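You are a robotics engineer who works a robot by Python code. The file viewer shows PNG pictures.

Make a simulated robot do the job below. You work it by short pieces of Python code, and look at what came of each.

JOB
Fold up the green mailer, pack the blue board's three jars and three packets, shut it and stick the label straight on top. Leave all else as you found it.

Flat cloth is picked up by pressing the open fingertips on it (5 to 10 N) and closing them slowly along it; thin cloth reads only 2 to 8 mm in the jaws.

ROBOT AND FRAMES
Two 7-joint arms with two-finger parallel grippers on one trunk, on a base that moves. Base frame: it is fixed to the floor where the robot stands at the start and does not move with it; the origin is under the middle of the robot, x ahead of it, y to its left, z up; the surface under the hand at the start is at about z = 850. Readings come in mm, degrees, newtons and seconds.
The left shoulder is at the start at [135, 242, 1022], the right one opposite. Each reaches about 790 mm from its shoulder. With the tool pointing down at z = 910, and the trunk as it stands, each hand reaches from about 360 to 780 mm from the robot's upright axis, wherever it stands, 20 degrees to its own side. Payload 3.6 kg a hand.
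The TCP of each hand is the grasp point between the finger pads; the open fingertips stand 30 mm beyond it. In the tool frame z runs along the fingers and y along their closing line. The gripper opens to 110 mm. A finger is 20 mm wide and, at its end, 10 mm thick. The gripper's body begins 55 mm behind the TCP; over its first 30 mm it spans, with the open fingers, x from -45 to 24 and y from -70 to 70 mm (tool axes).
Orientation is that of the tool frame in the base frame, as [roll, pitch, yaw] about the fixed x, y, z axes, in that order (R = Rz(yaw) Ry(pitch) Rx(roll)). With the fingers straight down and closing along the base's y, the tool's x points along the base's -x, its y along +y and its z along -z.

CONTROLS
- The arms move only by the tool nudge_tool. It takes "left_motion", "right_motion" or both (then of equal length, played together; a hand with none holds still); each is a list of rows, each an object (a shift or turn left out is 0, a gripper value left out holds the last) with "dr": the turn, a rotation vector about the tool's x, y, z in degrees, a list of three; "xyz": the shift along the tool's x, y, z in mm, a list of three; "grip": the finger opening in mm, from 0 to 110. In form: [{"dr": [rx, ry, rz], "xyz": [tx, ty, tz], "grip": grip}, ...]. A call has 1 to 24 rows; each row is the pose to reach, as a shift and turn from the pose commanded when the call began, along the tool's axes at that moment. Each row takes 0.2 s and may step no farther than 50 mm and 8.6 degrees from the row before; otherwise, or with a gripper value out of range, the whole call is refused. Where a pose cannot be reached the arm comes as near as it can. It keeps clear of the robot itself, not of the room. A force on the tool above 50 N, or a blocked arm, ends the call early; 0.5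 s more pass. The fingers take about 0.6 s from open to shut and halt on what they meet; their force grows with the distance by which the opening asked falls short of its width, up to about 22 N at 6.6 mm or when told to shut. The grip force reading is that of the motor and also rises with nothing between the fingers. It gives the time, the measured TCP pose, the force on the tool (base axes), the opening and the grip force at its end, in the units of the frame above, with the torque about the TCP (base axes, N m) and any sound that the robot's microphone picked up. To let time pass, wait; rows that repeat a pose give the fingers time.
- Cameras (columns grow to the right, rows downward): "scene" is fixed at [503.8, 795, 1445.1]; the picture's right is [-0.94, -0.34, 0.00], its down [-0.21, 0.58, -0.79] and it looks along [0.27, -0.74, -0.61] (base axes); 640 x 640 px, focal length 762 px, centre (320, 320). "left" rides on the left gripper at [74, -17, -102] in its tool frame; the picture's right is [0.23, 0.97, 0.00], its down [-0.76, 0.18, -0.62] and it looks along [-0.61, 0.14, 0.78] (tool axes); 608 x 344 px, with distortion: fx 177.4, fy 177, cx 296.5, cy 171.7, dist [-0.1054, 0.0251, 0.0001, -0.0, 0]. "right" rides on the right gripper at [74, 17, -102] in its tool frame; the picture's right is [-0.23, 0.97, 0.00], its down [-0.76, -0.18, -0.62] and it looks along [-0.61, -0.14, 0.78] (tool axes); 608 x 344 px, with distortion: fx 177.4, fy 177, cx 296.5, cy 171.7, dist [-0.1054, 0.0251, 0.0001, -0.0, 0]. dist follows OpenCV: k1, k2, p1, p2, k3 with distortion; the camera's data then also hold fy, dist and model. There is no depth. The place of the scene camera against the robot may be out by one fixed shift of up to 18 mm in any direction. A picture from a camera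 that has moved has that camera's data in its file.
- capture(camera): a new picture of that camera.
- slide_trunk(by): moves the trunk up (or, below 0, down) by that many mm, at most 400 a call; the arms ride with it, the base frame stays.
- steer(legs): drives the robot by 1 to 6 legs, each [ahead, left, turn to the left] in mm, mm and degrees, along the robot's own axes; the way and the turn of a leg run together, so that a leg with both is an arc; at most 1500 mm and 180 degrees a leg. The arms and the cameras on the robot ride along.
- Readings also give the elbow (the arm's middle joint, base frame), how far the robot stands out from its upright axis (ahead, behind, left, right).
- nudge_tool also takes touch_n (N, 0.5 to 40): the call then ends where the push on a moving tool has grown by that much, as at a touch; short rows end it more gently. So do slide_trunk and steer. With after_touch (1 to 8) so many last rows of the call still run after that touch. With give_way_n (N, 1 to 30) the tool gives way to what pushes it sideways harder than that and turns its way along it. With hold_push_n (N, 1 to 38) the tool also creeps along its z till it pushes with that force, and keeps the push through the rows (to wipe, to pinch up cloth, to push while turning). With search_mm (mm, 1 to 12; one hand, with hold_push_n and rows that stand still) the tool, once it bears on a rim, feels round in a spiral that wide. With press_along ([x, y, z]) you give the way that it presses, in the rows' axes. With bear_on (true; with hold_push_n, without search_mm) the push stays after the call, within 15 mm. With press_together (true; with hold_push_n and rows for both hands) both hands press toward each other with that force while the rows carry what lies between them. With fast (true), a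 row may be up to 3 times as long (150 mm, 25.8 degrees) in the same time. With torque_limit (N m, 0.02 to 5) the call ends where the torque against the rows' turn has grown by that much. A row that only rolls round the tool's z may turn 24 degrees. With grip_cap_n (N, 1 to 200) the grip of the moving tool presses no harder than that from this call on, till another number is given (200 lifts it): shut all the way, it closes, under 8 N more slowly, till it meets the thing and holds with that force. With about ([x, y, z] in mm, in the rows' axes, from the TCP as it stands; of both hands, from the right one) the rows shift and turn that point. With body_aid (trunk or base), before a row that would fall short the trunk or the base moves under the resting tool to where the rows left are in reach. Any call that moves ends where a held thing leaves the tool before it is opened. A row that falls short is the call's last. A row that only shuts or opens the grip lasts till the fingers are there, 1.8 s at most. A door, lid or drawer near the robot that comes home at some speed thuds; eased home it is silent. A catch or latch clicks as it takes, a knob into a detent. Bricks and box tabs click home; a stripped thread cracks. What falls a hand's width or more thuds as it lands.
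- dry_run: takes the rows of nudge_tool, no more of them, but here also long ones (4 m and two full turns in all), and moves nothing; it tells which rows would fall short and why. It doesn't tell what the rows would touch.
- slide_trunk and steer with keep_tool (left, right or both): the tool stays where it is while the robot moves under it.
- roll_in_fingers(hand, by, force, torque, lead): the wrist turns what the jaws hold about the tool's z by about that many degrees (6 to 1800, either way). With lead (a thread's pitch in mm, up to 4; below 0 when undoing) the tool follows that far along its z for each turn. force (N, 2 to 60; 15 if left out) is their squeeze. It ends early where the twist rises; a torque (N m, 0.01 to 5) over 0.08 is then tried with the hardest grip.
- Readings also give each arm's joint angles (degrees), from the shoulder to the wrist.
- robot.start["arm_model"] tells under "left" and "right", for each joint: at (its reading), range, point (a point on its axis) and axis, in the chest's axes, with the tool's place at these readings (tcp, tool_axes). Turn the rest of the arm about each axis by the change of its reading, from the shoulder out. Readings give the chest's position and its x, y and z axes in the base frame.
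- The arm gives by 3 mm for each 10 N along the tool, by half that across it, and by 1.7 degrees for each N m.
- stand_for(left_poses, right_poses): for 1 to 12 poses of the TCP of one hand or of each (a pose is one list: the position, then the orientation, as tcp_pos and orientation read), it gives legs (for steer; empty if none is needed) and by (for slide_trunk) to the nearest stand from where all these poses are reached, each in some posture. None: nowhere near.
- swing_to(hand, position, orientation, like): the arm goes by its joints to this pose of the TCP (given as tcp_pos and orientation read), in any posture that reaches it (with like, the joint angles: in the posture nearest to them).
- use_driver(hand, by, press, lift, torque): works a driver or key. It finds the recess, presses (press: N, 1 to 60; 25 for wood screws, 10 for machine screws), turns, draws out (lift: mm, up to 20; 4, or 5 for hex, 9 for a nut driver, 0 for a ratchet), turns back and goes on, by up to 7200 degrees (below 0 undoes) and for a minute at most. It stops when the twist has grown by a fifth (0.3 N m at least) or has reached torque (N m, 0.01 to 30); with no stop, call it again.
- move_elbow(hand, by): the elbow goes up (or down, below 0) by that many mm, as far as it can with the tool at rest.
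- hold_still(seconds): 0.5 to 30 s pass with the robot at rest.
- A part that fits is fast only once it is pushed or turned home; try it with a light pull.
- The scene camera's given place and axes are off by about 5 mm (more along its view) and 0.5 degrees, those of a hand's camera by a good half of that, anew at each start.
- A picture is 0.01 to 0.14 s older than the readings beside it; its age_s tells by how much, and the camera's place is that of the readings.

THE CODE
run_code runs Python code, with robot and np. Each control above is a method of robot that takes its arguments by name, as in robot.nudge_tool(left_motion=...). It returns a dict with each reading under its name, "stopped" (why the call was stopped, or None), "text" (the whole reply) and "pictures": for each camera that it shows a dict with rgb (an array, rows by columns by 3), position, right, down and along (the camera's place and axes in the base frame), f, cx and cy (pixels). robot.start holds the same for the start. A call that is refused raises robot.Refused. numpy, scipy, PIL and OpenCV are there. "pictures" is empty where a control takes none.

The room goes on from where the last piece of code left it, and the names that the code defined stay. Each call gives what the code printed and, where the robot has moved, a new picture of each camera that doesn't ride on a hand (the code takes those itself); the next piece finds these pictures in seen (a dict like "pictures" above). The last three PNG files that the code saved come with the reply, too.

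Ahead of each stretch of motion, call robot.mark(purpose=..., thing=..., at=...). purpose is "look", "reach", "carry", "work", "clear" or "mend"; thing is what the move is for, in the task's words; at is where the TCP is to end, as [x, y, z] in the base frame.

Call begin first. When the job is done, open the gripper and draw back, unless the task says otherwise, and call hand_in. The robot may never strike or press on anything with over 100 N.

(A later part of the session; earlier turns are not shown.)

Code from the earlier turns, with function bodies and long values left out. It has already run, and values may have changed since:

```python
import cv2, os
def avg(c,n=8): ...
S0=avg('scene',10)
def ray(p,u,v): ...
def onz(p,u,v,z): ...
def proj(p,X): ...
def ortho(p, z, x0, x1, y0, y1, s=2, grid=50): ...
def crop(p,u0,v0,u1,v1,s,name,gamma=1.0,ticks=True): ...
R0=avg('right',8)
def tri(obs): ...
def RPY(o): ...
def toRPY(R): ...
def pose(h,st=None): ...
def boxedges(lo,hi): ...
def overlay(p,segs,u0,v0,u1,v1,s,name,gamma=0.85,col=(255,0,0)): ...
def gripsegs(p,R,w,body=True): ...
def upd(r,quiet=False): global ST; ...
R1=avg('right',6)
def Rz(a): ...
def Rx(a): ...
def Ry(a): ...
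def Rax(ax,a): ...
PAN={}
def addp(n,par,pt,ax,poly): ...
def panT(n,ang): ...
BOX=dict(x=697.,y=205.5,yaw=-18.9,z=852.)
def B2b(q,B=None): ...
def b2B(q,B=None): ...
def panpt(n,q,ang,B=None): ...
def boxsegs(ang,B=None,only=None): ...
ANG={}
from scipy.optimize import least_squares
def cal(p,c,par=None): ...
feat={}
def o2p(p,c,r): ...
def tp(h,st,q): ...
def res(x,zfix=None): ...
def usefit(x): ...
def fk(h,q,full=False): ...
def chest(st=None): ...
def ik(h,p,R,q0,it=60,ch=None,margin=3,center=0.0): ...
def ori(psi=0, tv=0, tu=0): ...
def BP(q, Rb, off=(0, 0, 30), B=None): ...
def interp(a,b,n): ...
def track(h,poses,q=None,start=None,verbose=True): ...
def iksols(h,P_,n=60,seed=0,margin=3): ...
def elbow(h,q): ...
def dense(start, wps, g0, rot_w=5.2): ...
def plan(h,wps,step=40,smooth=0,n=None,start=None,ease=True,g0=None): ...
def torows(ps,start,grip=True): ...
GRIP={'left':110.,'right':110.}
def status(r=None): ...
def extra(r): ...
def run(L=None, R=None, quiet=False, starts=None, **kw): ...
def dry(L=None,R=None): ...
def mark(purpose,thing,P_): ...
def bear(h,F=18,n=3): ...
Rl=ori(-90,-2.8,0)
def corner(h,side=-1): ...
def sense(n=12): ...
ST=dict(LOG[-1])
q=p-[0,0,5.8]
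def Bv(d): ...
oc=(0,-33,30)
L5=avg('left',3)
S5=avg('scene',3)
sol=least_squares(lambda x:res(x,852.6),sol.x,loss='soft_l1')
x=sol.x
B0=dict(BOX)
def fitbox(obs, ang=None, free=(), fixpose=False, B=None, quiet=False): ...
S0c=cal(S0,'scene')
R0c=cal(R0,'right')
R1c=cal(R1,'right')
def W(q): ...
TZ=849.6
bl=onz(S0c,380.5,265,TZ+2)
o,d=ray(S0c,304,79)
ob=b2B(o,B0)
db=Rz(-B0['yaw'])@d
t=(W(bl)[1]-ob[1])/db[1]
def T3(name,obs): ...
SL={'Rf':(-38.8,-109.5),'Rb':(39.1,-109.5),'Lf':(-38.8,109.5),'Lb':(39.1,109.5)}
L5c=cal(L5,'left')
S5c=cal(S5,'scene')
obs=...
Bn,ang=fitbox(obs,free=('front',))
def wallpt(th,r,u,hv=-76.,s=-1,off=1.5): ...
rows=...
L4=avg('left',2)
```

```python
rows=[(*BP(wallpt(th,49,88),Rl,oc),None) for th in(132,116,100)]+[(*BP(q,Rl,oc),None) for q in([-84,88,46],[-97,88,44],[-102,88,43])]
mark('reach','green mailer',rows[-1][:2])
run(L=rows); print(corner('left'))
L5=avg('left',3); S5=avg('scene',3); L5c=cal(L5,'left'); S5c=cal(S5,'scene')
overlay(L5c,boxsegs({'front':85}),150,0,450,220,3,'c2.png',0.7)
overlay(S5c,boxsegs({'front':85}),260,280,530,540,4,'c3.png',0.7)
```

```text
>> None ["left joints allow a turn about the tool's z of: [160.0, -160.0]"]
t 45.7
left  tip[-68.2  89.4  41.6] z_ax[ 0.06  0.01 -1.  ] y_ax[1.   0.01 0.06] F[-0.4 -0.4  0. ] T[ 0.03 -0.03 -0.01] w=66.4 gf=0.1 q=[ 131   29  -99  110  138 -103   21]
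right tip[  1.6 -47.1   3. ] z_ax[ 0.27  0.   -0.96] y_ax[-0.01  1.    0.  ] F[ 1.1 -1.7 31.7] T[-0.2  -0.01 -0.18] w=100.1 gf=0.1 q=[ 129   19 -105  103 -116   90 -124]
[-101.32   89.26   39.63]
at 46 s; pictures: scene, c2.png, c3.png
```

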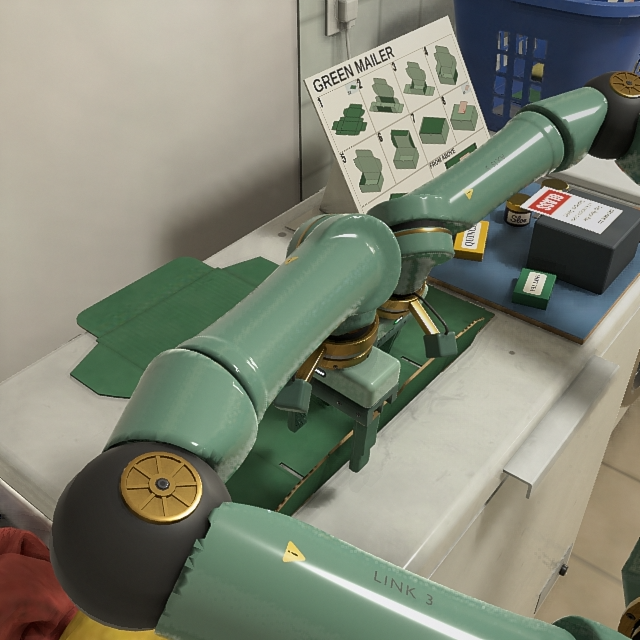

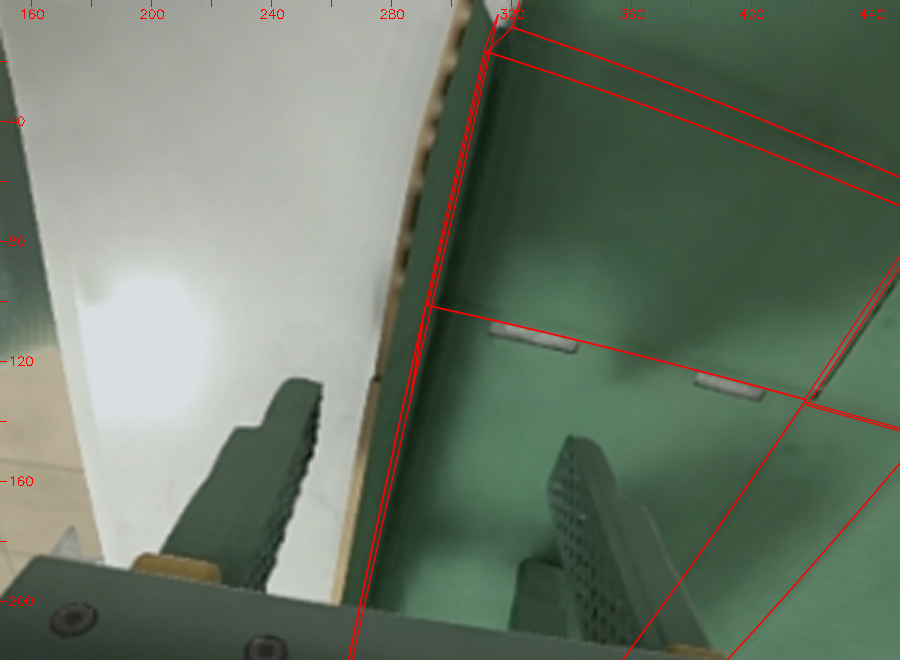

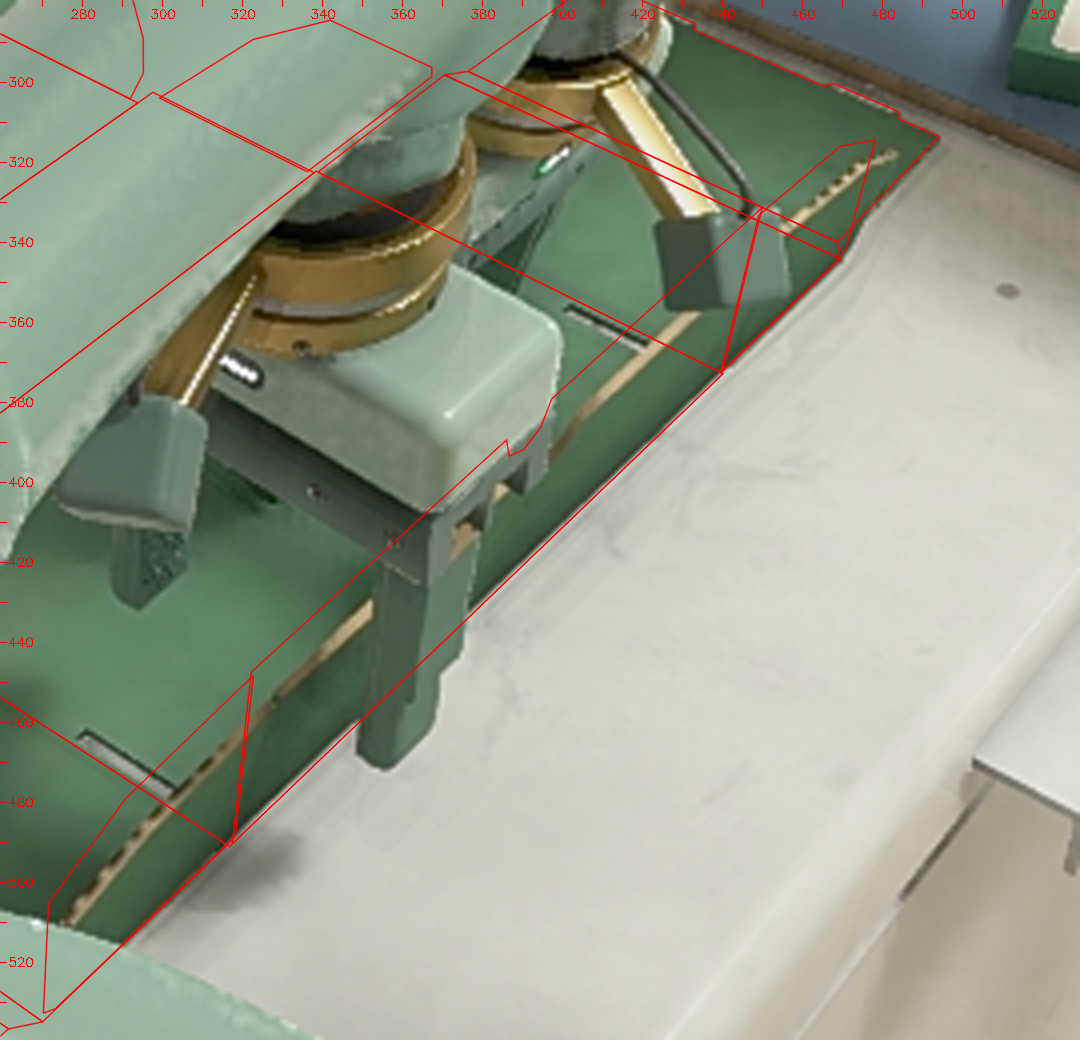

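```python
obs=[(L5c,'front',(-142,112.5),(274.8,125.8)),(S5c,'front',(-142,112.5),(328,456))]
_,ang=fitbox(obs,free=('front',),fixpose=True); ANG.update(ang)
def gripwall(th,r=28,u=88,dv=0,du=0,dz=0):
    return BP(wallpt(th,r,u,off=0)+[dv,du,dz],ori(-90,th-90,0))
seq=[gripwall(78),gripwall(60),gripwall(40,du=35,dv=-10)]
track('left',seq)
dry(L=seq)
def stickR(tip,beta=0,incl=20): return BP(tip,Rz(beta)@ori(-90,0,-(90-incl)))
print(stickR([0,0,0],-15)[1][:,2]@Rz(BOX['yaw']))
seqR=[BP([0,-50,90],ori(-10,-15,0)),BP([50,-150,110],ori(-45,-10,-25)),stickR([100,-150,40],-25,35),stickR([120,-62,22],-15),stickR([90,-62,55],0),stickR([35,-62,40],0)]
track('right',seqR); dry(R=seqR)
```

```text
{'x': 698.9, 'y': 206.4, 'yaw': -19.5, 'z': 852.6} {'front': 78.0} res [-0.3  3.1  1.3 -3.6]
left [ 129.   31.  -97.  121.  126. -101.   30.] err 0.1 elbow [-169.  374.  263.]
left [ 129.   30.  -98.  136.  107. -105.   49.] err 0.0 elbow [-168.  372.  262.]
left [ 167.    1. -136.  141.   84.  -65.   68.] err 49.7 elbow [-251.  221.  422.]
DRY: left hand would fall short: row 3 (row 3: joint 4 at its end (1 is at the shoulder); short by 29.0 mm and 13.0 degrees; the last pose is in reach with the trunk moved by 100.0 mm; with body_aid the robot looks for a place from which the rows are in reach)
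[ 0.24  0.91 -0.34]
right [ 137.   20. -101.   97. -109.  100. -124.] err 0.1 elbow [-155. -323.  308.]
right [ 125.   44.  -87.   92.  -98.   92. -109.] err 0.0 elbow [-186. -440.  236.]
right [ 97.  53. -74.  94. -85.  56. -49.] err 0.0 elbow [-213. -477.  133.]
right [ 85.  38. -65.  80. -70.  52. -72.] err 0.0 elbow [-177. -417.   75.]
right [ 91.  36. -65.  73. -67.  73. -88.] err 0.2 elbow [-163. -405.   96.]
right [ 85.  44. -64.  91. -67.  64. -80.] err 0.1 elbow [-194. -442.   80.]
DRY: every row is in reach
at 46 s; pictures: scene
```

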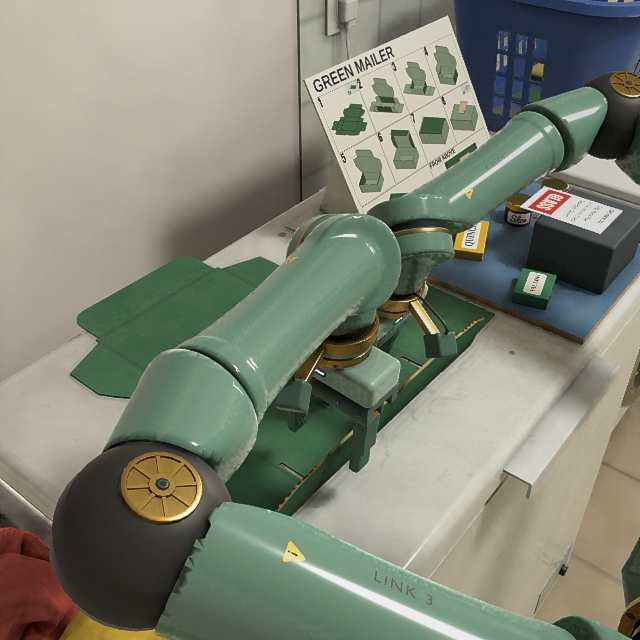

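```python
p,R=pose('right'); mark('clear','green mailer',(p+[0,0,120],R))
r=upd(robot.slide_trunk(by=120,keep_tool='left')); print(r['text']); status(); print(W(chest()[0]))
seq=[gripwall(78),gripwall(60),gripwall(38,du=35,dv=-10)]
track('left',seq); dry(L=seq)
track('right',seqR[1:]); dry(R=seqR[1:])
```

```text
time: 48.2
left_tcp_pos: [663.9, 314.8, 922.4]
left_orientation: [176.6, -0.3, 70.7]
left_contact_force: [0.2, -0.4, 0.3]
left_torque: [-0.02, 0.03, 0.01]
left_width: 66.4
left_gripper_force: 0.1
left_joint angles: [107.7, 26.1, -103.6, 101.4, 118.4, -92.9, 11.9]
left_elbow: [638.6, 600.3, 1168.5]
right_tcp_pos: [676.1, 165.6, 988.9]
right_orientation: [-179.9, 15.4, 161.5]
right_contact_force: [1.0, 0.3, -0.9]
right_torque: [-0.01, 0.03, -0.03]
right_width: 100.2
right_gripper_force: 0.0
right_joint angles: [122.0, 15.4, -112.0, 91.4, -108.3, 82.2, -129.6]
right_elbow: [430.4, -16.5, 1243.4]
trunk travel left (down, up): [-260.0, 503.0]
robot x, y, heading: [164.6, 388.4, -18.6]
stands out: [583.0, 274.0, 419.0, 368.0]
chest position: [230.0, 365.3, 1143.3]
chest axes: [[0.9308, -0.3127, -0.1894], [0.3184, 0.9479, 0.0], [0.1795, -0.0603, 0.9819]]
left  tip[-67.4  90.6  39.9] z_ax[ 0.06  0.01 -1.  ] y_ax[1.   0.   0.06] F[ 0.3 -0.3  0.3] T[-0.03  0.02  0.01] w=66.4 gf=0.1 q=[ 108   26 -104  101  118  -93   12]
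right tip[  0.1 -46.  107.4] z_ax[ 0.27  0.   -0.96] y_ax[-0.02  1.   -0.  ] F[ 0.8  0.6 -0.9] T[-0.02  0.02 -0.03] w=100.2 gf=0.0 q=[ 122   15 -112   91 -108   82 -130]
[-493.2   -1.5  290.7]
left [ 105.   28. -103.  112.  104.  -92.   22.] err 0.1 elbow [-195.  363.  300.]
left [ 100.   30. -104.  126.   81. -100.   42.] err 0.0 elbow [-198.  371.  274.]
left [  87.   36. -110.  139.   52. -120.   58.] err 0.0 elbow [-225.  400.  211.]
DRY: every row is in reach
right [ 107.   40.  -96.   84.  -95.   75. -112.] err 0.0 elbow [-213. -424.  311.]
right [ 80.  43. -78.  74. -74.  49. -68.] err 0.0 elbow [-235. -437.  206.]
right [  72.   24.  -66.   48.  -61.   61. -102.] err 0.0 elbow [-204. -345.  156.]
right [  79.   21.  -70.   40.  -64.   83. -116.] err 0.2 elbow [-188. -331.  184.]
right [  71.   33.  -68.   66.  -63.   70. -104.] err 0.2 elbow [-224. -390.  158.]
DRY: every row is in reach
at 48 s; pictures: scene
```

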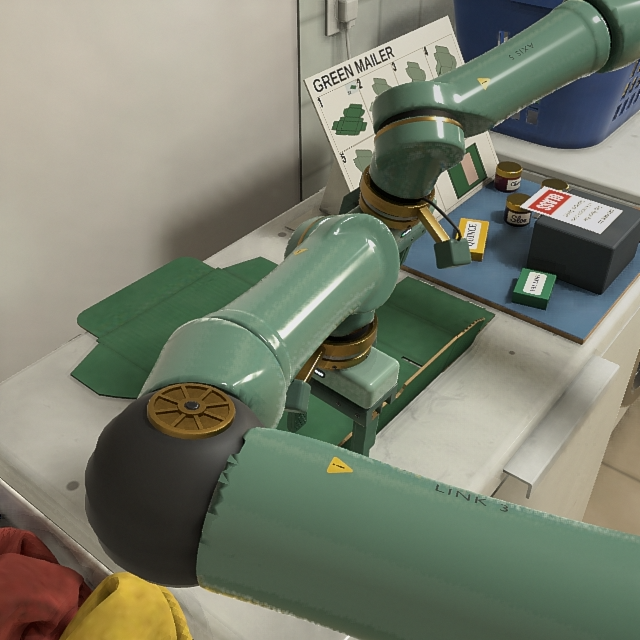

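```python
S6=avg('scene',8); S6c=cal(S6,'scene')
crop(S6,440,140,640,330,6,'c1.png',0.65); crop(R1,0,80,180,230,7,'c2.png',0.65)
```

```text
at 48 s; pictures: c1.png, c2.png
```

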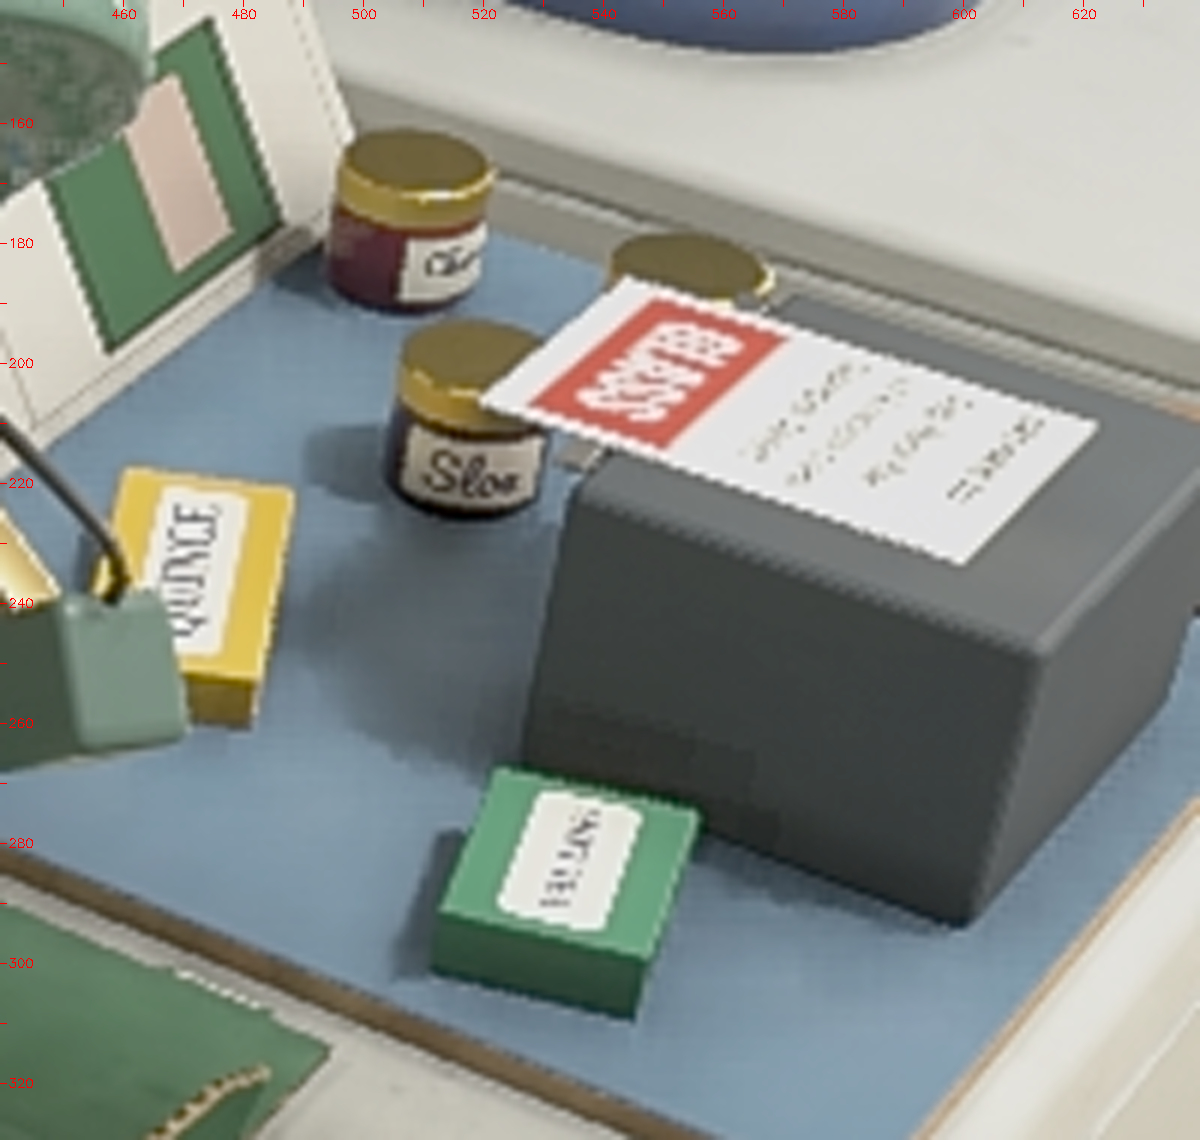

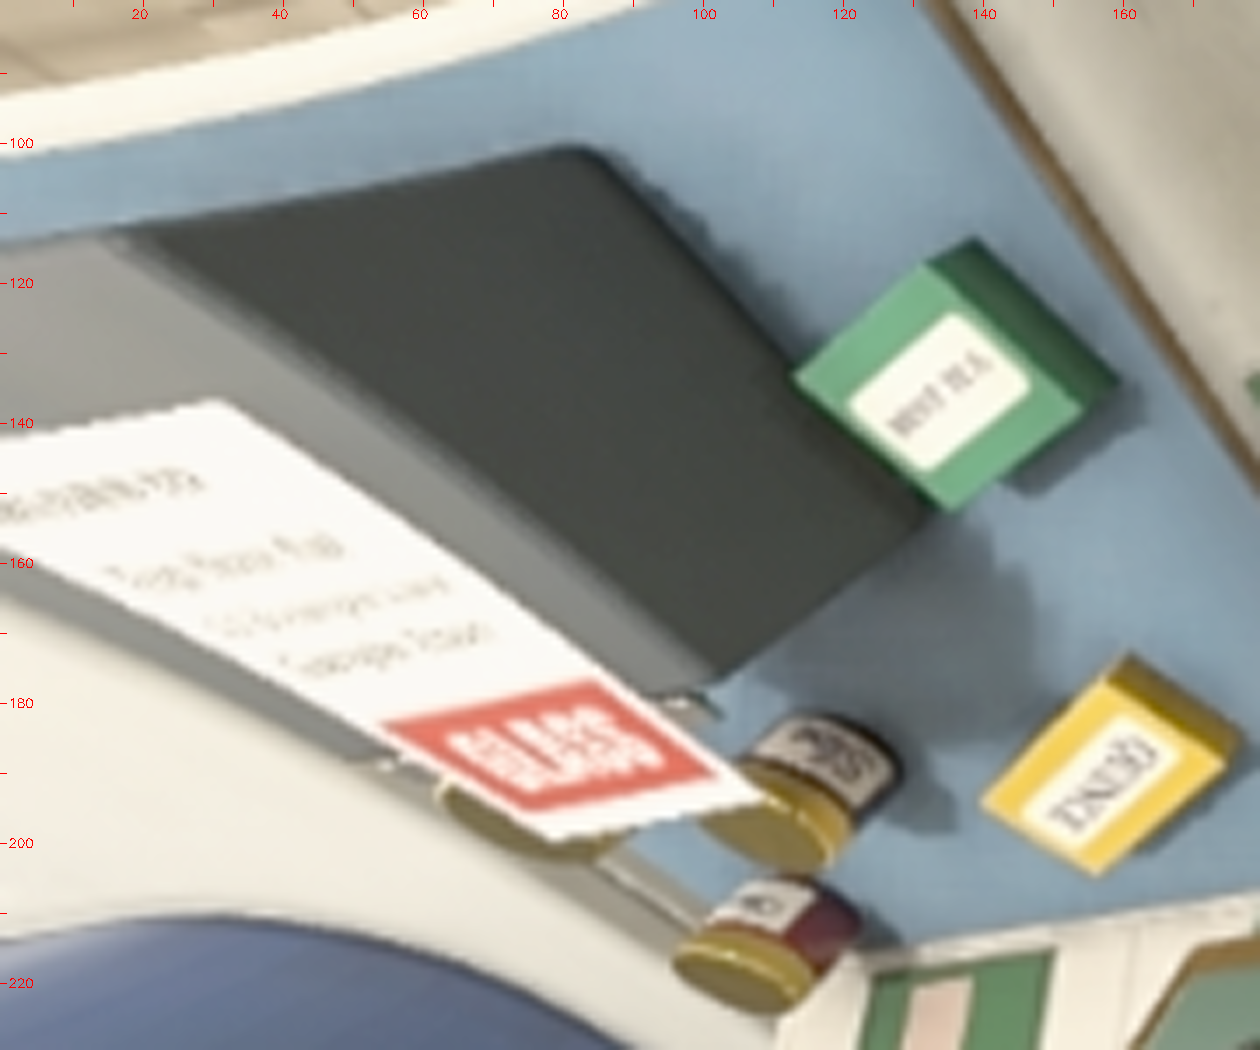

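```python
G={}
def r1(c,r): return (c/7-.5,80+r/7-.5)
for n,s,a,b in [('lab_nl',(600,233.3),(213.9,98.3),r1(219,399)),('lab_nr',(622.8,210.3),(148.7,94.7),None),('lab_fr',(543.7,185.7),(177.5,172.5),r1(553,840)),('lab_fl',(519.5,206.5),None,r1(770,798)),
 ('mint_fr',(522,267.3),(265.5,137.1),r1(950,513)),('mint_nr',(556.2,274.7),(257.5,110.1),r1(793,376)),('mint_nl',(547.5,299.5),(296.9,103.3),r1(925,262)),('mint_fl',(512.2,292.3),(301.1,131.1),r1(1084,409)),
 ('q_fl',(453,249),(272.1,182.3),r1(1227,762)),('q_nl',(482,252.5),(263.1,165.1),r1(1104,671)),('q_nr',(488,221),None,r1(980,802)),('q_fr',(460.3,217.3),(232.5,191.9),r1(1098,876)),
 ('cherry',(509.2,166.3),(158.1,193.9),None),('honey',(554.5,183.7),(146.5,160.7),None),('sloe',(519.2,198.3),None,r1(768,830)),('disp_nl',(612.5,247.5),(229.5,75.1),r1(120,240)),('disp_fl',(535.8,221.2),None,r1(700,680))]:
    obs=[(S6c,s)]+([(R0c,a)] if a else [])+([(R1c,b)] if b else [])
    G[n]=T3(n,obs)
for n,a in(('w1',(89.9,84.9)),('w2',(118.9,59.7)),('w3',(121.5,114.1))): print(n,[W(onz(R0c,*a,z)) for z in(880,890)])
print('disp nr',W(onz(R0c,125.1,68.5,G['disp_nl'][2])))
print('board top?',[W(onz(S6c,545.5,309,z)) for z in(855,858,861)])
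```

```text
lab_nl [-137.9 -388.8   84.8] [0.4 0.3 0.4]
lab_nr [-137.4 -467.    83.8] [0.4 0.4]
lab_fr [ -23.1 -465.6   84.6] [1.1 0.9 0.9]
lab_fl [ -24.9 -385.    86.1] [0.4 0.4]
mint_fr [ -63.3 -338.8   27.5] [0.9 0.1 0.9]
mint_nr [-106.8 -350.8   26.9] [0.2 0.  0.2]
mint_nl [-121.7 -293.8   25.7] [0.4 0.2 0.4]
mint_fl [ -78.4 -282.5   24.4] [0.9 0.4 1. ]
q_fl [  36.8 -326.6   22.9] [0.9 1.2 0.4]
q_nl [  -1.2 -344.2   21.1] [1.7 0.1 1.7]
q_nr [  67.8 -499.2  -23.2] [0.9 0.9]
q_fr [  73.5 -409.9   23.2] [1.1 0.8 0.5]
cherry [  74.8 -559.9   47.2] [0. 0.]
honey [  -8.4 -548.9   47. ] [1.1 1.1]
sloe [  10.9 -468.3   49.9] [0.6 0.6]
disp_nl [-163.  -369.2   82.5] [0.4 0.2 0.5]
disp_fl [ -65.7 -347.6   95.8] [0.9 0.9]
w1 [array([-126.9, -597.5,   27.4]), array([-129.8, -586. ,   37.4])]
w2 [array([-162.9, -536.9,   27.4]), array([-164.4, -527.8,   37.4])]
w3 [array([ -85.5, -572.4,   27.4]), array([ -90. , -561.9,   37.4])]
disp nr [-163.1 -484.2   82.5]
board top? [array([-118.2, -304.3,    2.4]), array([-119.5, -300.2,    5.4]), array([-120.8, -296.2,    8.4])]
at 48 s; pictures: none, as the robot has not moved
```

```python
def sdbox(q,lo,hi):
    lo=np.array(lo,float);hi=np.array(hi,float); c=(lo+hi)/2; h=(hi-lo)/2; d=np.abs(q-c)-h
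    return np.linalg.norm(np.maximum(d,0),axis=-1)+np.minimum(d.max(-1),0)
def sdcap(q,a,b,r):
    a=np.array(a,float);b=np.array(b,float); t=np.clip((q-a)@(b-a)/max((b-a)@(b-a),1e-9),0,1)
    return np.linalg.norm(q-a-t[:,None]*(b-a),axis=-1)-r
def sdcyl(q,r,z0,z1):
    d=np.stack([np.linalg.norm(q[:,:2],axis=1)-r,np.abs(q[:,2]-(z0+z1)/2)-(z1-z0)/2],1)
    return np.linalg.norm(np.maximum(d,0),axis=-1)+np.minimum(d.max(-1),0)
def handsd(h,P_,w,pts,q=None,fingers=True):
    p,R=P_[:2]; t=(pts-p)@R; ta=t.copy(); ta[:,1]=np.abs(ta[:,1]); s=1 if h=='right' else -1
    D={'body':sdbox(t,[-24,-68,-113],[24,68,-57]),'bump':sdbox(t,[-45,-30,-116],[-20,30,-72]),'brack':sdbox(ta,[-14,w/2-2,-58],[14,w/2+18,-42]),
       'flange':sdcyl(t,40,-190,-112),'cam':np.minimum(sdcap(t,[82,17*s-6,-110],[82,17*s+6,-110],23),sdcap(t,[35,8*s,-142],[75,17*s,-120],11))}
    if fingers: D['fing']=np.minimum(sdbox(ta,[-10,w/2,5],[10,w/2+9.5,30]),sdbox(ta,[-11,w/2,-45],[11,w/2+15,5]))
    if q is not None:
        cp,cR=chest(); J=cp+fk(h,q,True)[2]@cR.T
        D['wrist']=sdcap(pts,J[5],J[5]+(J[4]-J[5])/np.linalg.norm(J[4]-J[5])*30,52); D['fore']=sdcap(pts,J[5],J[3],48)
    return {k:float(v.min()) for k,v in D.items()}
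from matplotlib.path import Path as MPath
def pancloud(n,step=4):
    poly=PAN[n]['poly'][:,:2]; lo=poly.min(0);hi=poly.max(0)
    g=np.stack(np.meshgrid(np.arange(lo[0],hi[0],step),np.arange(lo[1],hi[1],step)),-1).reshape(-1,2); g=g[MPath(poly).contains_points(g)]
    e=np.concatenate([np.linspace(poly[i],poly[(i+1)%len(poly)],max(2,int(np.linalg.norm(poly[i]-poly[(i+1)%len(poly)])/2))) for i in range(len(poly))])
    return np.r_[g,e]
PC={n:pancloud(n) for n in PAN}
def grid3(lo,hi,st=6):
    return np.stack(np.meshgrid(*[np.linspace(a,b,max(2,int((b-a)/st)+1)) for a,b in zip(lo,hi)]),-1).reshape(-1,3)
def cylc(c,r,z0,z1):
    g=grid3([-r,-r,z0],[r,r,z1],4); g=g[np.hypot(g[:,0],g[:,1])<=r]; return g+[c[0],c[1],0]
def rbox(c,sx,sy,a,z0,z1): return grid3([-sx/2,-sy/2,z0],[sx/2,sy/2,z1],5)@Rz(a).T+[c[0],c[1],0]
cardp=np.array([[111+137*t,u,235*t] for t in np.linspace(0,1,50) for u in np.linspace(-259,-570,50)])
OBS={'card':cardp,'disp':grid3([-165,-486,6],[-48,-368,85]),'label':grid3([-50,-467,84],[-23,-386,85],4),'mint':rbox((-92.5,-316.5),45,59,15,6,27),'quince':rbox((36,-377),42,92,24,6,23),'wal':rbox((-125,-553),48,70,30,6,35),
 'cherry':cylc((75,-560),23,6,48),'honey':cylc((-8,-549),23,6,48),'sloe':cylc((12,-470),23,6,48),'board':grid3([-184,-590,5],[106,-271,6],8),'table':grid3([-198,-590,-3.2],[312,303,-3],8)}
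OBS={k:B2b(v,B0) for k,v in OBS.items()}
def check(h,P_,w,ang=None,B=None,q=None,thr=15,skip=(),extra_=None,label=''):
    out=[]; cl=dict(OBS)
    if ang is not None: cl.update({n:panpt(n,PC[n],ang,B) for n in PAN})
    if extra_: cl.update(extra_)
    for n,pts in cl.items():
        if n in skip: continue
        near=pts[np.linalg.norm(pts-P_[0],axis=1)<600]
        if not len(near): continue
        for k,d in handsd(h,P_,w,near,q).items():
            if d<thr: out.append((round(d),n,k))
    print(label,' '.join(f'{n}/{k}:{d}' for d,n,k in sorted(out)))
B1=dict(BOX); sh=Bv([-30,42,0]); B1.update(x=BOX['x']+sh[0],y=BOX['y']+sh[1],yaw=B0['yaw'])
def stickR(tip,beta=0,incl=20,B=None): return BP(tip,Rz(beta)@ori(-90,0,-(90-incl)),B=B)
def backpt(th,r,u,off=11.5):
    t=np.radians(th); return np.array([76+r*np.cos(t)+off*np.sin(t),u,-1.3+r*np.sin(t)-off*np.cos(t)])
q=np.array([85,40,-78,70,-74,49,-68.])
for tip,be,inc,th in [([118,-195,25],-20,38,0),([118,-140,20],-15,36,0),([120,-96,16],-10,32,30),(backpt(45,50,-96,17),-5,28,45),(backpt(60,50,-96,15),0,24,60),(backpt(75,50,-96,13),0,20,75),(backpt(90,50,-96),0,20,90),(backpt(115,52,-96,14),0,20,115),(backpt(135,52,-96,15),0,20,135),(backpt(150,52,-96,15),0,20,150)]:
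    P_=stickR(tip,be,inc,B1); q,e=ik('right',*P_,q,center=0.15)
    check('right',P_,0,{'front':78,'back':th} if th else None,B1,q,label=f'{th} e={e:.0f} el={W(B2b(elbow("right",q)))}')
```

```text
Traceback (most recent call last):
  File "code33", line 20, in <module>
    from matplotlib.path import Path as MPath
ModuleNotFoundError: No module named 'matplotlib'
at 48 s; pictures: none, as the robot has not moved
```

```python
def pancloud(n,step=4):
    poly=PAN[n]['poly'][:,:2]; lo=poly.min(0);hi=poly.max(0); ct=poly.astype(np.float32).reshape(-1,1,2)
    g=np.stack(np.meshgrid(np.arange(lo[0],hi[0],step),np.arange(lo[1],hi[1],step)),-1).reshape(-1,2); g=g[[cv2.pointPolygonTest(ct,(float(a),float(b)),False)>0 for a,b in g]]
    e=np.concatenate([np.linspace(poly[i],poly[(i+1)%len(poly)],max(2,int(np.linalg.norm(poly[i]-poly[(i+1)%len(poly)])/2))) for i in range(len(poly))])
    return np.r_[g,e]
PC={n:pancloud(n) for n in PAN}
def grid3(lo,hi,st=6):
    return np.stack(np.meshgrid(*[np.linspace(a,b,max(2,int((b-a)/st)+1)) for a,b in zip(lo,hi)]),-1).reshape(-1,3)
def cylc(c,r,z0,z1):
    g=grid3([-r,-r,z0],[r,r,z1],4); g=g[np.hypot(g[:,0],g[:,1])<=r]; return g+[c[0],c[1],0]
def rbox(c,sx,sy,a,z0,z1): return grid3([-sx/2,-sy/2,z0],[sx/2,sy/2,z1],5)@Rz(a).T+[c[0],c[1],0]
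cardp=np.array([[111+137*t,u,235*t] for t in np.linspace(0,1,50) for u in np.linspace(-259,-570,50)])
OBS={'card':cardp,'disp':grid3([-165,-486,6],[-48,-368,85]),'label':grid3([-50,-467,84],[-23,-386,85],4),'mint':rbox((-92.5,-316.5),45,59,15,6,27),'quince':rbox((36,-377),42,92,24,6,23),'wal':rbox((-125,-553),48,70,30,6,35),
 'cherry':cylc((75,-560),23,6,48),'honey':cylc((-8,-549),23,6,48),'sloe':cylc((12,-470),23,6,48),'board':grid3([-184,-590,5],[106,-271,6],8),'table':grid3([-198,-590,-3.2],[312,303,-3],8)}
OBS={k:B2b(v,B0) for k,v in OBS.items()}
def check(h,P_,w,ang=None,B=None,q=None,thr=15,skip=(),extra_=None,label=''):
    out=[]; cl=dict(OBS)
    if ang is not None: cl.update({n:panpt(n,PC[n],ang,B) for n in PAN})
    if extra_: cl.update(extra_)
    for n,pts in cl.items():
        if n in skip: continue
        near=pts[np.linalg.norm(pts-P_[0],axis=1)<600]
        if not len(near): continue
        for k,d in handsd(h,P_,w,near,q).items():
            if d<thr: out.append((round(d),n,k))
    print(label,' '.join(f'{n}/{k}:{d}' for d,n,k in sorted(out)))
B1=dict(BOX); sh=Bv([-30,42,0]); B1.update(x=BOX['x']+sh[0],y=BOX['y']+sh[1],yaw=B0['yaw'])
def stickR(tip,beta=0,incl=20,B=None): return BP(tip,Rz(beta)@ori(-90,0,-(90-incl)),B=B)
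def backpt(th,r,u,off=11.5):
    t=np.radians(th); return np.array([76+r*np.cos(t)+off*np.sin(t),u,-1.3+r*np.sin(t)-off*np.cos(t)])
q=np.array([85,40,-78,70,-74,49,-68.])
for tip,be,inc,th in [([118,-195,25],-20,38,0),([118,-140,20],-15,36,0),([120,-96,16],-10,32,30),(backpt(45,50,-96,17),-5,28,45),(backpt(60,50,-96,15),0,24,60),(backpt(75,50,-96,13),0,20,75),(backpt(90,50,-96),0,20,90),(backpt(115,52,-96,14),0,20,115),(backpt(135,52,-96,15),0,20,135),(backpt(150,52,-96,15),0,20,150)]:
    P_=stickR(tip,be,inc,B1); q,e=ik('right',*P_,q,center=0.15)
    check('right',P_,0,{'front':78,'back':th} if th else None,B1,q,thr=20,label=f'{th} e={e:.0f} el={W(B2b(elbow("right",q)))}')
```

```text
0 e=0 el=[-232.4 -427.   206.8] card/body:18
0 e=0 el=[-213.5 -393.4  196.5] table/fing:15
30 e=0 el=[-199.7 -355.7  183.7] back/fing:-5 bearR/fing:-5 lid/fing:7 wingR/fing:9 table/fing:11 bearR/brack:14 bearR/body:17 wingR/body:19
45 e=0 el=[-191.9 -333.1  182.5] bearR/fing:-7 back/fing:-1 bearR/brack:3 bearR/body:7 wingR/body:7 wingR/fing:7 lid/fing:8 table/fing:16 wingR/brack:16 bearR/bump:19
60 e=0 el=[-188.6 -323.8  184. ] bearR/fing:-7 back/fing:-1 bearR/brack:2 bearR/body:7 lid/fing:8 wingR/fing:9 wingR/body:14 wingR/brack:17 wingR/cam:18 bearR/bump:20
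75 e=0 el=[-198.3 -342.7  174.4] bearR/fing:-6 back/fing:0 bearR/brack:2 bearR/body:5 lid/fing:7 wingR/fing:10 wingR/cam:13 bearR/bump:19
90 e=0 el=[-207.3 -362.   171.6] bearR/fing:-4 back/fing:2 bearR/brack:4 lid/fing:5 wingR/fing:7 bearR/body:8 wingR/cam:19
115 e=0 el=[-220.  -383.8  167.6] bearR/fing:0 back/fing:1 wingR/fing:8 lid/fing:10 bearR/brack:12 wingR/body:13 bearR/body:15
135 e=0 el=[-230.3 -396.7  162.1] back/fing:1 bearR/fing:3 wingR/body:6 lid/fing:12 wingR/fing:13 bearR/brack:17 disp/fore:18 bearR/body:19
150 e=0 el=[-237.5 -403.3  156.7] back/fing:2 bearR/fing:5 disp/fore:10 lid/fing:12 wingR/fing:14 wingR/body:16
at 48 s; pictures: none, as the robot has not moved
```

```python
def sim(h,ps,ang=None,B=None,thr=15,every=1,skip=(),extra_=None):
    q=np.array(ST[h+'_joint angles']); cur=pose(h); g=GRIP[h]
    for i,w in enumerate(ps):
        for x_ in interp(cur,w[:2],2): q,e=ik(h,*x_,q,center=0.1)
        cur=w[:2]
        if len(w)>2 and w[2] is not None: g=w[2]
        if i%every==0 or i==len(ps)-1: check(h,w,g,ang[i] if isinstance(ang,list) else ang,B,q,thr,skip,extra_,label=f'{h[0]}{i} e={e:.0f}')
GRIP['left']=66.
pR=plan('right',[(*BP([35,-105,115],ori(-45,-10,-22)),50),(*stickR([112,-198,75],-22,42,B1),0)],smooth=40)
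pL=plan('left',[(*gripwall(78,30),30),(*gripwall(78,27),0)],n=len(pR))
sim('right',pR,ANG,every=3); dry(pL,pR)
mark('reach','green mailer',pL[-1][:2])
run(L=pL,R=pR)
print(W(ST['right_elbow']))
```

```text
r0 e=0 
r3 e=0 
r6 e=0 
r9 e=0 
r12 e=0 
r15 e=0 
r17 e=0 
DRY: every row is in reach
  >> None ["left joints allow a turn about the tool's z of: [200.0, -170.0]", "right joints allow a turn about the tool's z of: [270.0, -100.0]"]
t 52.3
left  tip[-81.4  87.7  26.9] z_ax[ 0.21 -0.01 -0.98] y_ax[0.98 0.   0.21] F[ 0.2 -1.   2.7] T[ 0.01 -0.09 -0.02] w=2.7 gf=21.4 q=[ 107   28 -105  112  104  -89   22]
right tip[  84.  -155.1   74.6] z_ax[ 0.27  0.69 -0.67] y_ax[ 0.93 -0.37 -0.01] F[0.1 0.1 0.6] T[ 0.   -0.01  0.01] w=0.1 gf=15.9 q=[ 92  44 -87  78 -76  56 -64]
[-236.4 -440.   247.1]
at 52 s; pictures: scene
```

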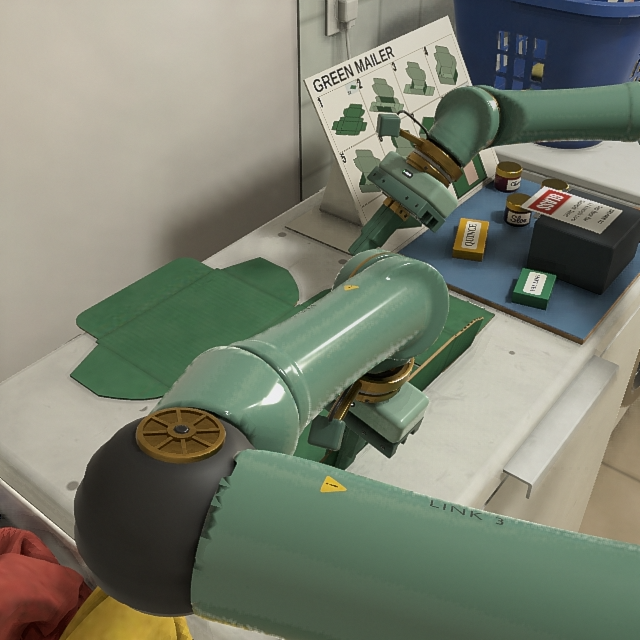

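```python
def lerpB(Ba,Bb,t): return {k:Ba[k]+(Bb[k]-Ba[k])*t for k in Ba}
wps=[BP(wallpt(78-38*t,27,88,off=0)+[0,0,1.5*min(1,3*t)],ori(-90,78-38*t-90,0),B=lerpB(BOX,B1,t)) for t in np.linspace(0.1,1,10)]
pL=plan('left',wps,step=26)
dry(pL); mark('carry','green mailer',pL[-1][:2])
run(L=pL)
BOX.update(B1)
S7=cal(avg('scene',3),'scene'); R7=cal(avg('right',3),'right')
overlay(S7,boxsegs({'front':40}),0,200,530,560,2.5,'c1.png',0.7)
overlay(R7,boxsegs({'front':40}),0,0,608,260,2.4,'c2.png',0.7)
```

```text
DRY: every row is in reach
  >> None ["left joints allow a turn about the tool's z of: [260.0, -210.0]"]
t 54.4
left  tip[-128.1  127.5   18.3] z_ax[ 0.77  0.01 -0.64] y_ax[0.64 0.01 0.77] F[ 0.6 -0.3  3.4] T[-0.11 -0.12 -0.08] w=2.7 gf=22.2 q=[  99   31 -123  143   58 -120   72]
right tip[  83.7 -155.4   74.3] z_ax[ 0.27  0.69 -0.67] y_ax[ 0.93 -0.37 -0.01] F[ 0.9 -0.2 -0.2] T[0.   0.02 0.02] w=0.1 gf=15.7 q=[ 92  45 -87  78 -76  56 -64]
at 54 s; pictures: scene, c1.png, c2.png
```

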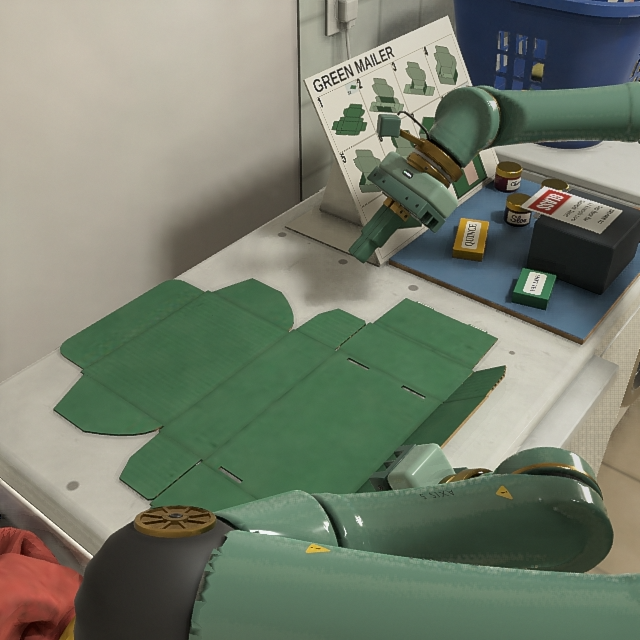

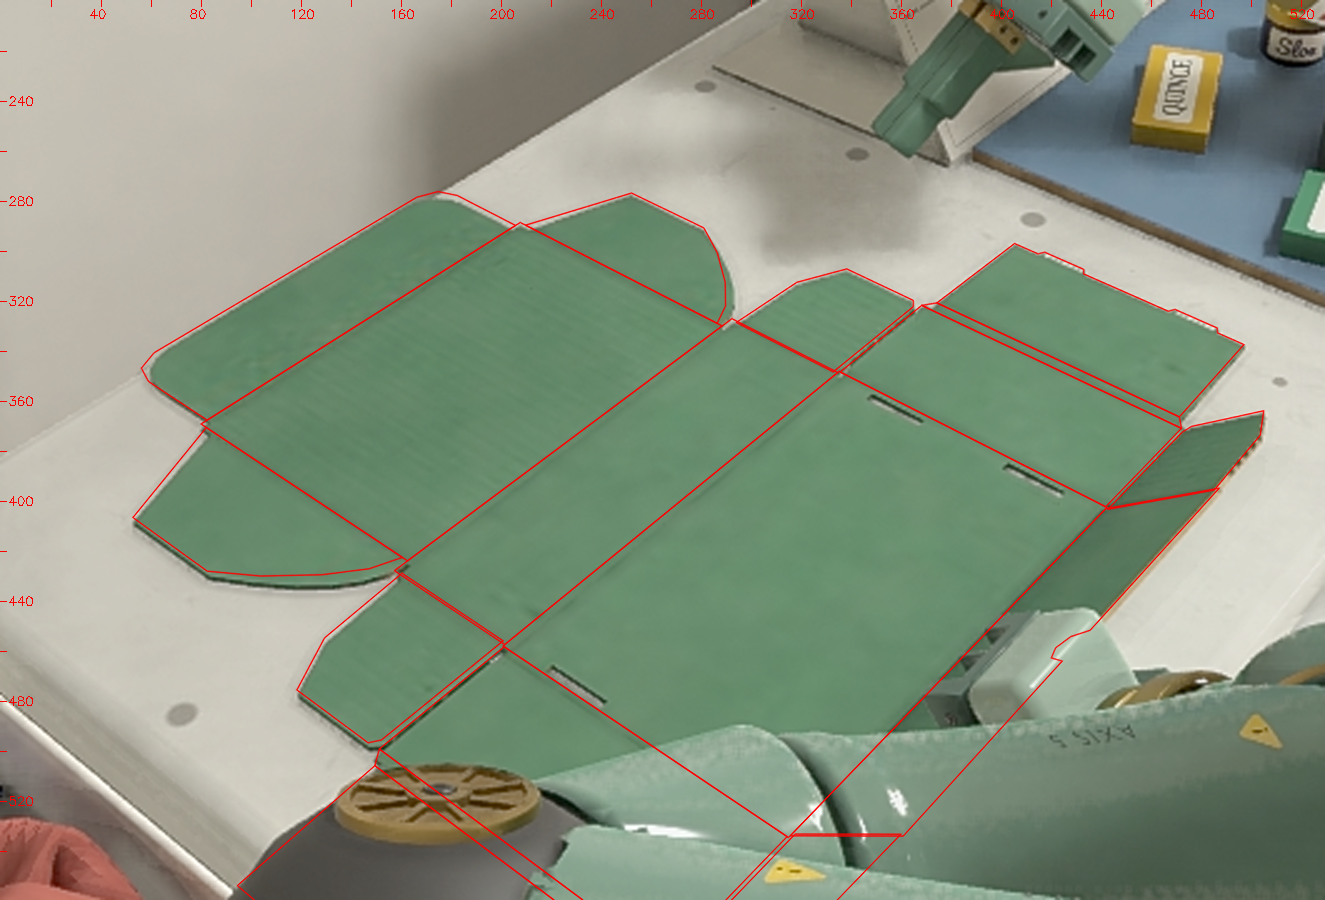

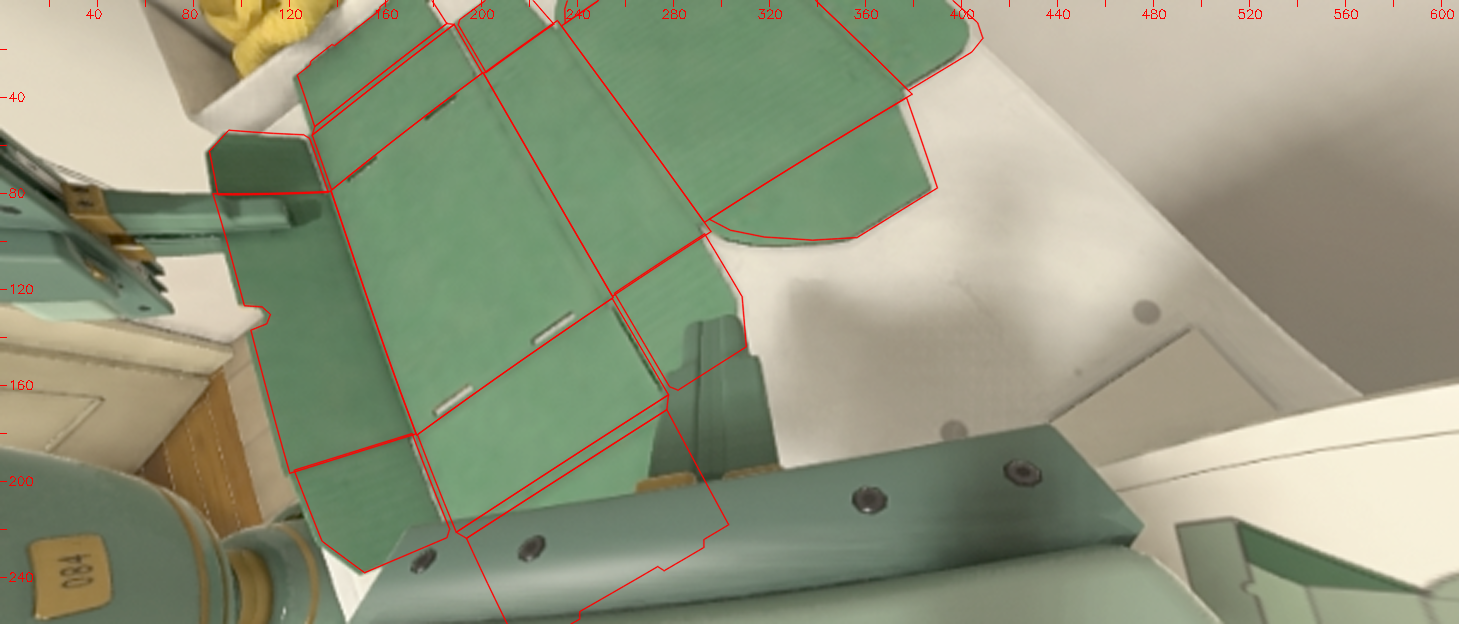

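```python
def mom(h,pt,ax=(0,1,0)):
    p,R=pose(h); F=Rz(-BOX['yaw'])@np.array(ST[h+'_contact_force']); T=Rz(-BOX['yaw'])@np.array(ST[h+'_torque'])
    return float((T+np.cross((b2B(p)-pt)/1000,F))@np.array(ax))
print(mom('left',[-76,88,-1.3]))
r=upd(robot.hold_still(seconds=1.5)); status(); print(mom('left',[-76,88,-1.3])); print(r['text'])
```

```text
0.053596684333608646
left  tip[-97.1  86.8  18.3] z_ax[ 0.77  0.   -0.64] y_ax[0.64 0.   0.77] F[ 0.4 -0.2  2.1] T[-0.07 -0.1  -0.07] w=2.7 gf=21.5 q=[  99   31 -123  143   58 -120   72]
right tip[ 111.2 -198.8   74.3] z_ax[ 0.28  0.69 -0.67] y_ax[ 0.93 -0.38 -0.01] F[ 0.9 -1.2  0.4] T[ 0.   -0.04 -0.01] w=0.1 gf=15.2 q=[ 92  45 -87  78 -76  56 -64]
0.008818196039246065
time: 55.9
left_tcp_pos: [599.0, 376.9, 890.1]
left_orientation: [130.0, 0.0, 71.2]
left_contact_force: [0.3, -0.3, 2.1]
left_mean force: [0.75, -0.19, 2.86]
left_torque: [-0.1, -0.07, -0.07]
left_width: 2.7
left_gripper_force: 21.5
left_joint angles: [98.6, 31.4, -122.7, 142.7, 57.8, -119.9, 71.7]
left_elbow: [632.4, 631.7, 1113.0]
right_tcp_pos: [711.3, 15.1, 946.9]
right_orientation: [-179.3, -48.0, 48.4]
right_contact_force: [0.5, -1.4, 0.4]
right_mean force: [0.11, -0.07, -0.02]
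right_torque: [-0.01, -0.04, -0.01]
right_width: 0.1
right_gripper_force: 15.2
right_joint angles: [91.5, 44.6, -87.0, 77.5, -76.2, 56.5, -64.1]
right_elbow: [334.8, -135.9, 1103.4]
trunk travel left (down, up): [-260.0, 503.0]
robot x, y, heading: [164.6, 388.4, -18.6]
stands out: [679.0, 274.0, 456.0, 506.0]
chest position: [229.3, 365.6, 1143.7]
chest axes: [[0.9309, -0.3127, -0.1886], [0.3184, 0.9479, 0.0001], [0.1788, -0.0602, 0.982]]
at 56 s; pictures: scene
```

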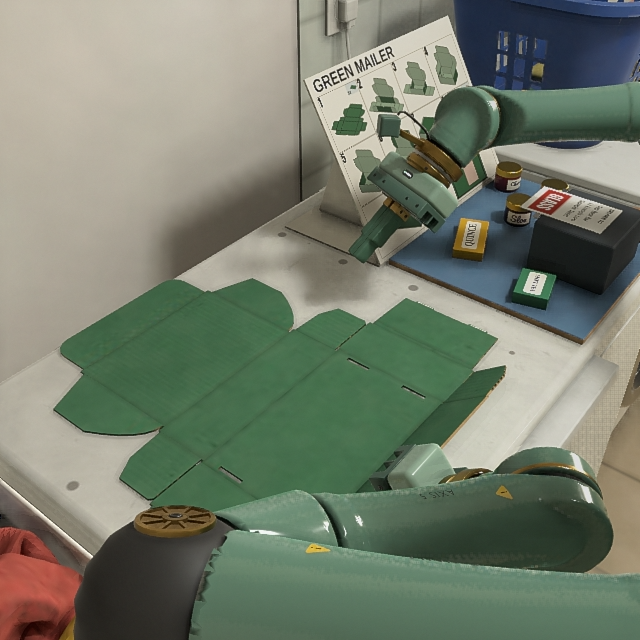

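```python
wc=[b2B(onz(S0c,*uv,B0['z']),B0)[:2] for uv in[(171,393.8),(167.5,395.6),(155.5,398.4),(139.5,399.6),(119.5,398.8)]]; print(np.round(wc,1))
for s,n in((1,'L'),(-1,'R')):
    PAN['wing'+n]['poly']=np.array([[146,105.4*s,0]]+[[a,b*s,0] for a,b in wc[1:]]+[[206,163.7*s,0],[258.8,163.6*s,0],[283.5,105.4*s,0]]); PC['wing'+n]=pancloud('wing'+n)
H=80
wps=[BP(wallpt(40+35*t,27,88,off=0)+[8*t*t,0,1.5+H*t],ori(-90,40+35*t-90,0)) for t in np.linspace(0.1,1,10)]
pL=plan('left',wps,step=28)
dry(pL); mark('carry','green mailer',pL[-1][:2])
run(L=pL)
S7=cal(avg('scene',3),'scene'); R7=cal(avg('right',3),'right')
crop(S7,40,230,400,520,4,'c1.png',0.7); crop(R7,120,0,420,240,4,'c2.png',0.7)
```

```text
[[144.5 108.8]
 [145.4 113.3]
 [152.6 124.9]
 [165.1 137.5]
 [183.7 150.7]]
DRY: every row is in reach
  >> None ["left joints allow a turn about the tool's z of: [230.0, -170.0]"]
t 58.5
left  tip[-75.3  89.1 104.5] z_ax[ 0.26 -0.   -0.97] y_ax[0.97 0.   0.26] F[-0.2  0.6  0. ] T[ 0.03 -0.01  0.  ] w=2.7 gf=22.2 q=[ 119   38 -105  124  113  -93   24]
right tip[ 111.8 -198.7   74.5] z_ax[ 0.28  0.69 -0.67] y_ax[ 0.93 -0.38 -0.01] F[-0.9  0.1 -0.2] T[-0.03 -0.02  0.02] w=0.1 gf=15.9 q=[ 91  44 -87  77 -76  56 -64]
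at 59 s; pictures: scene, c1.png, c2.png
```

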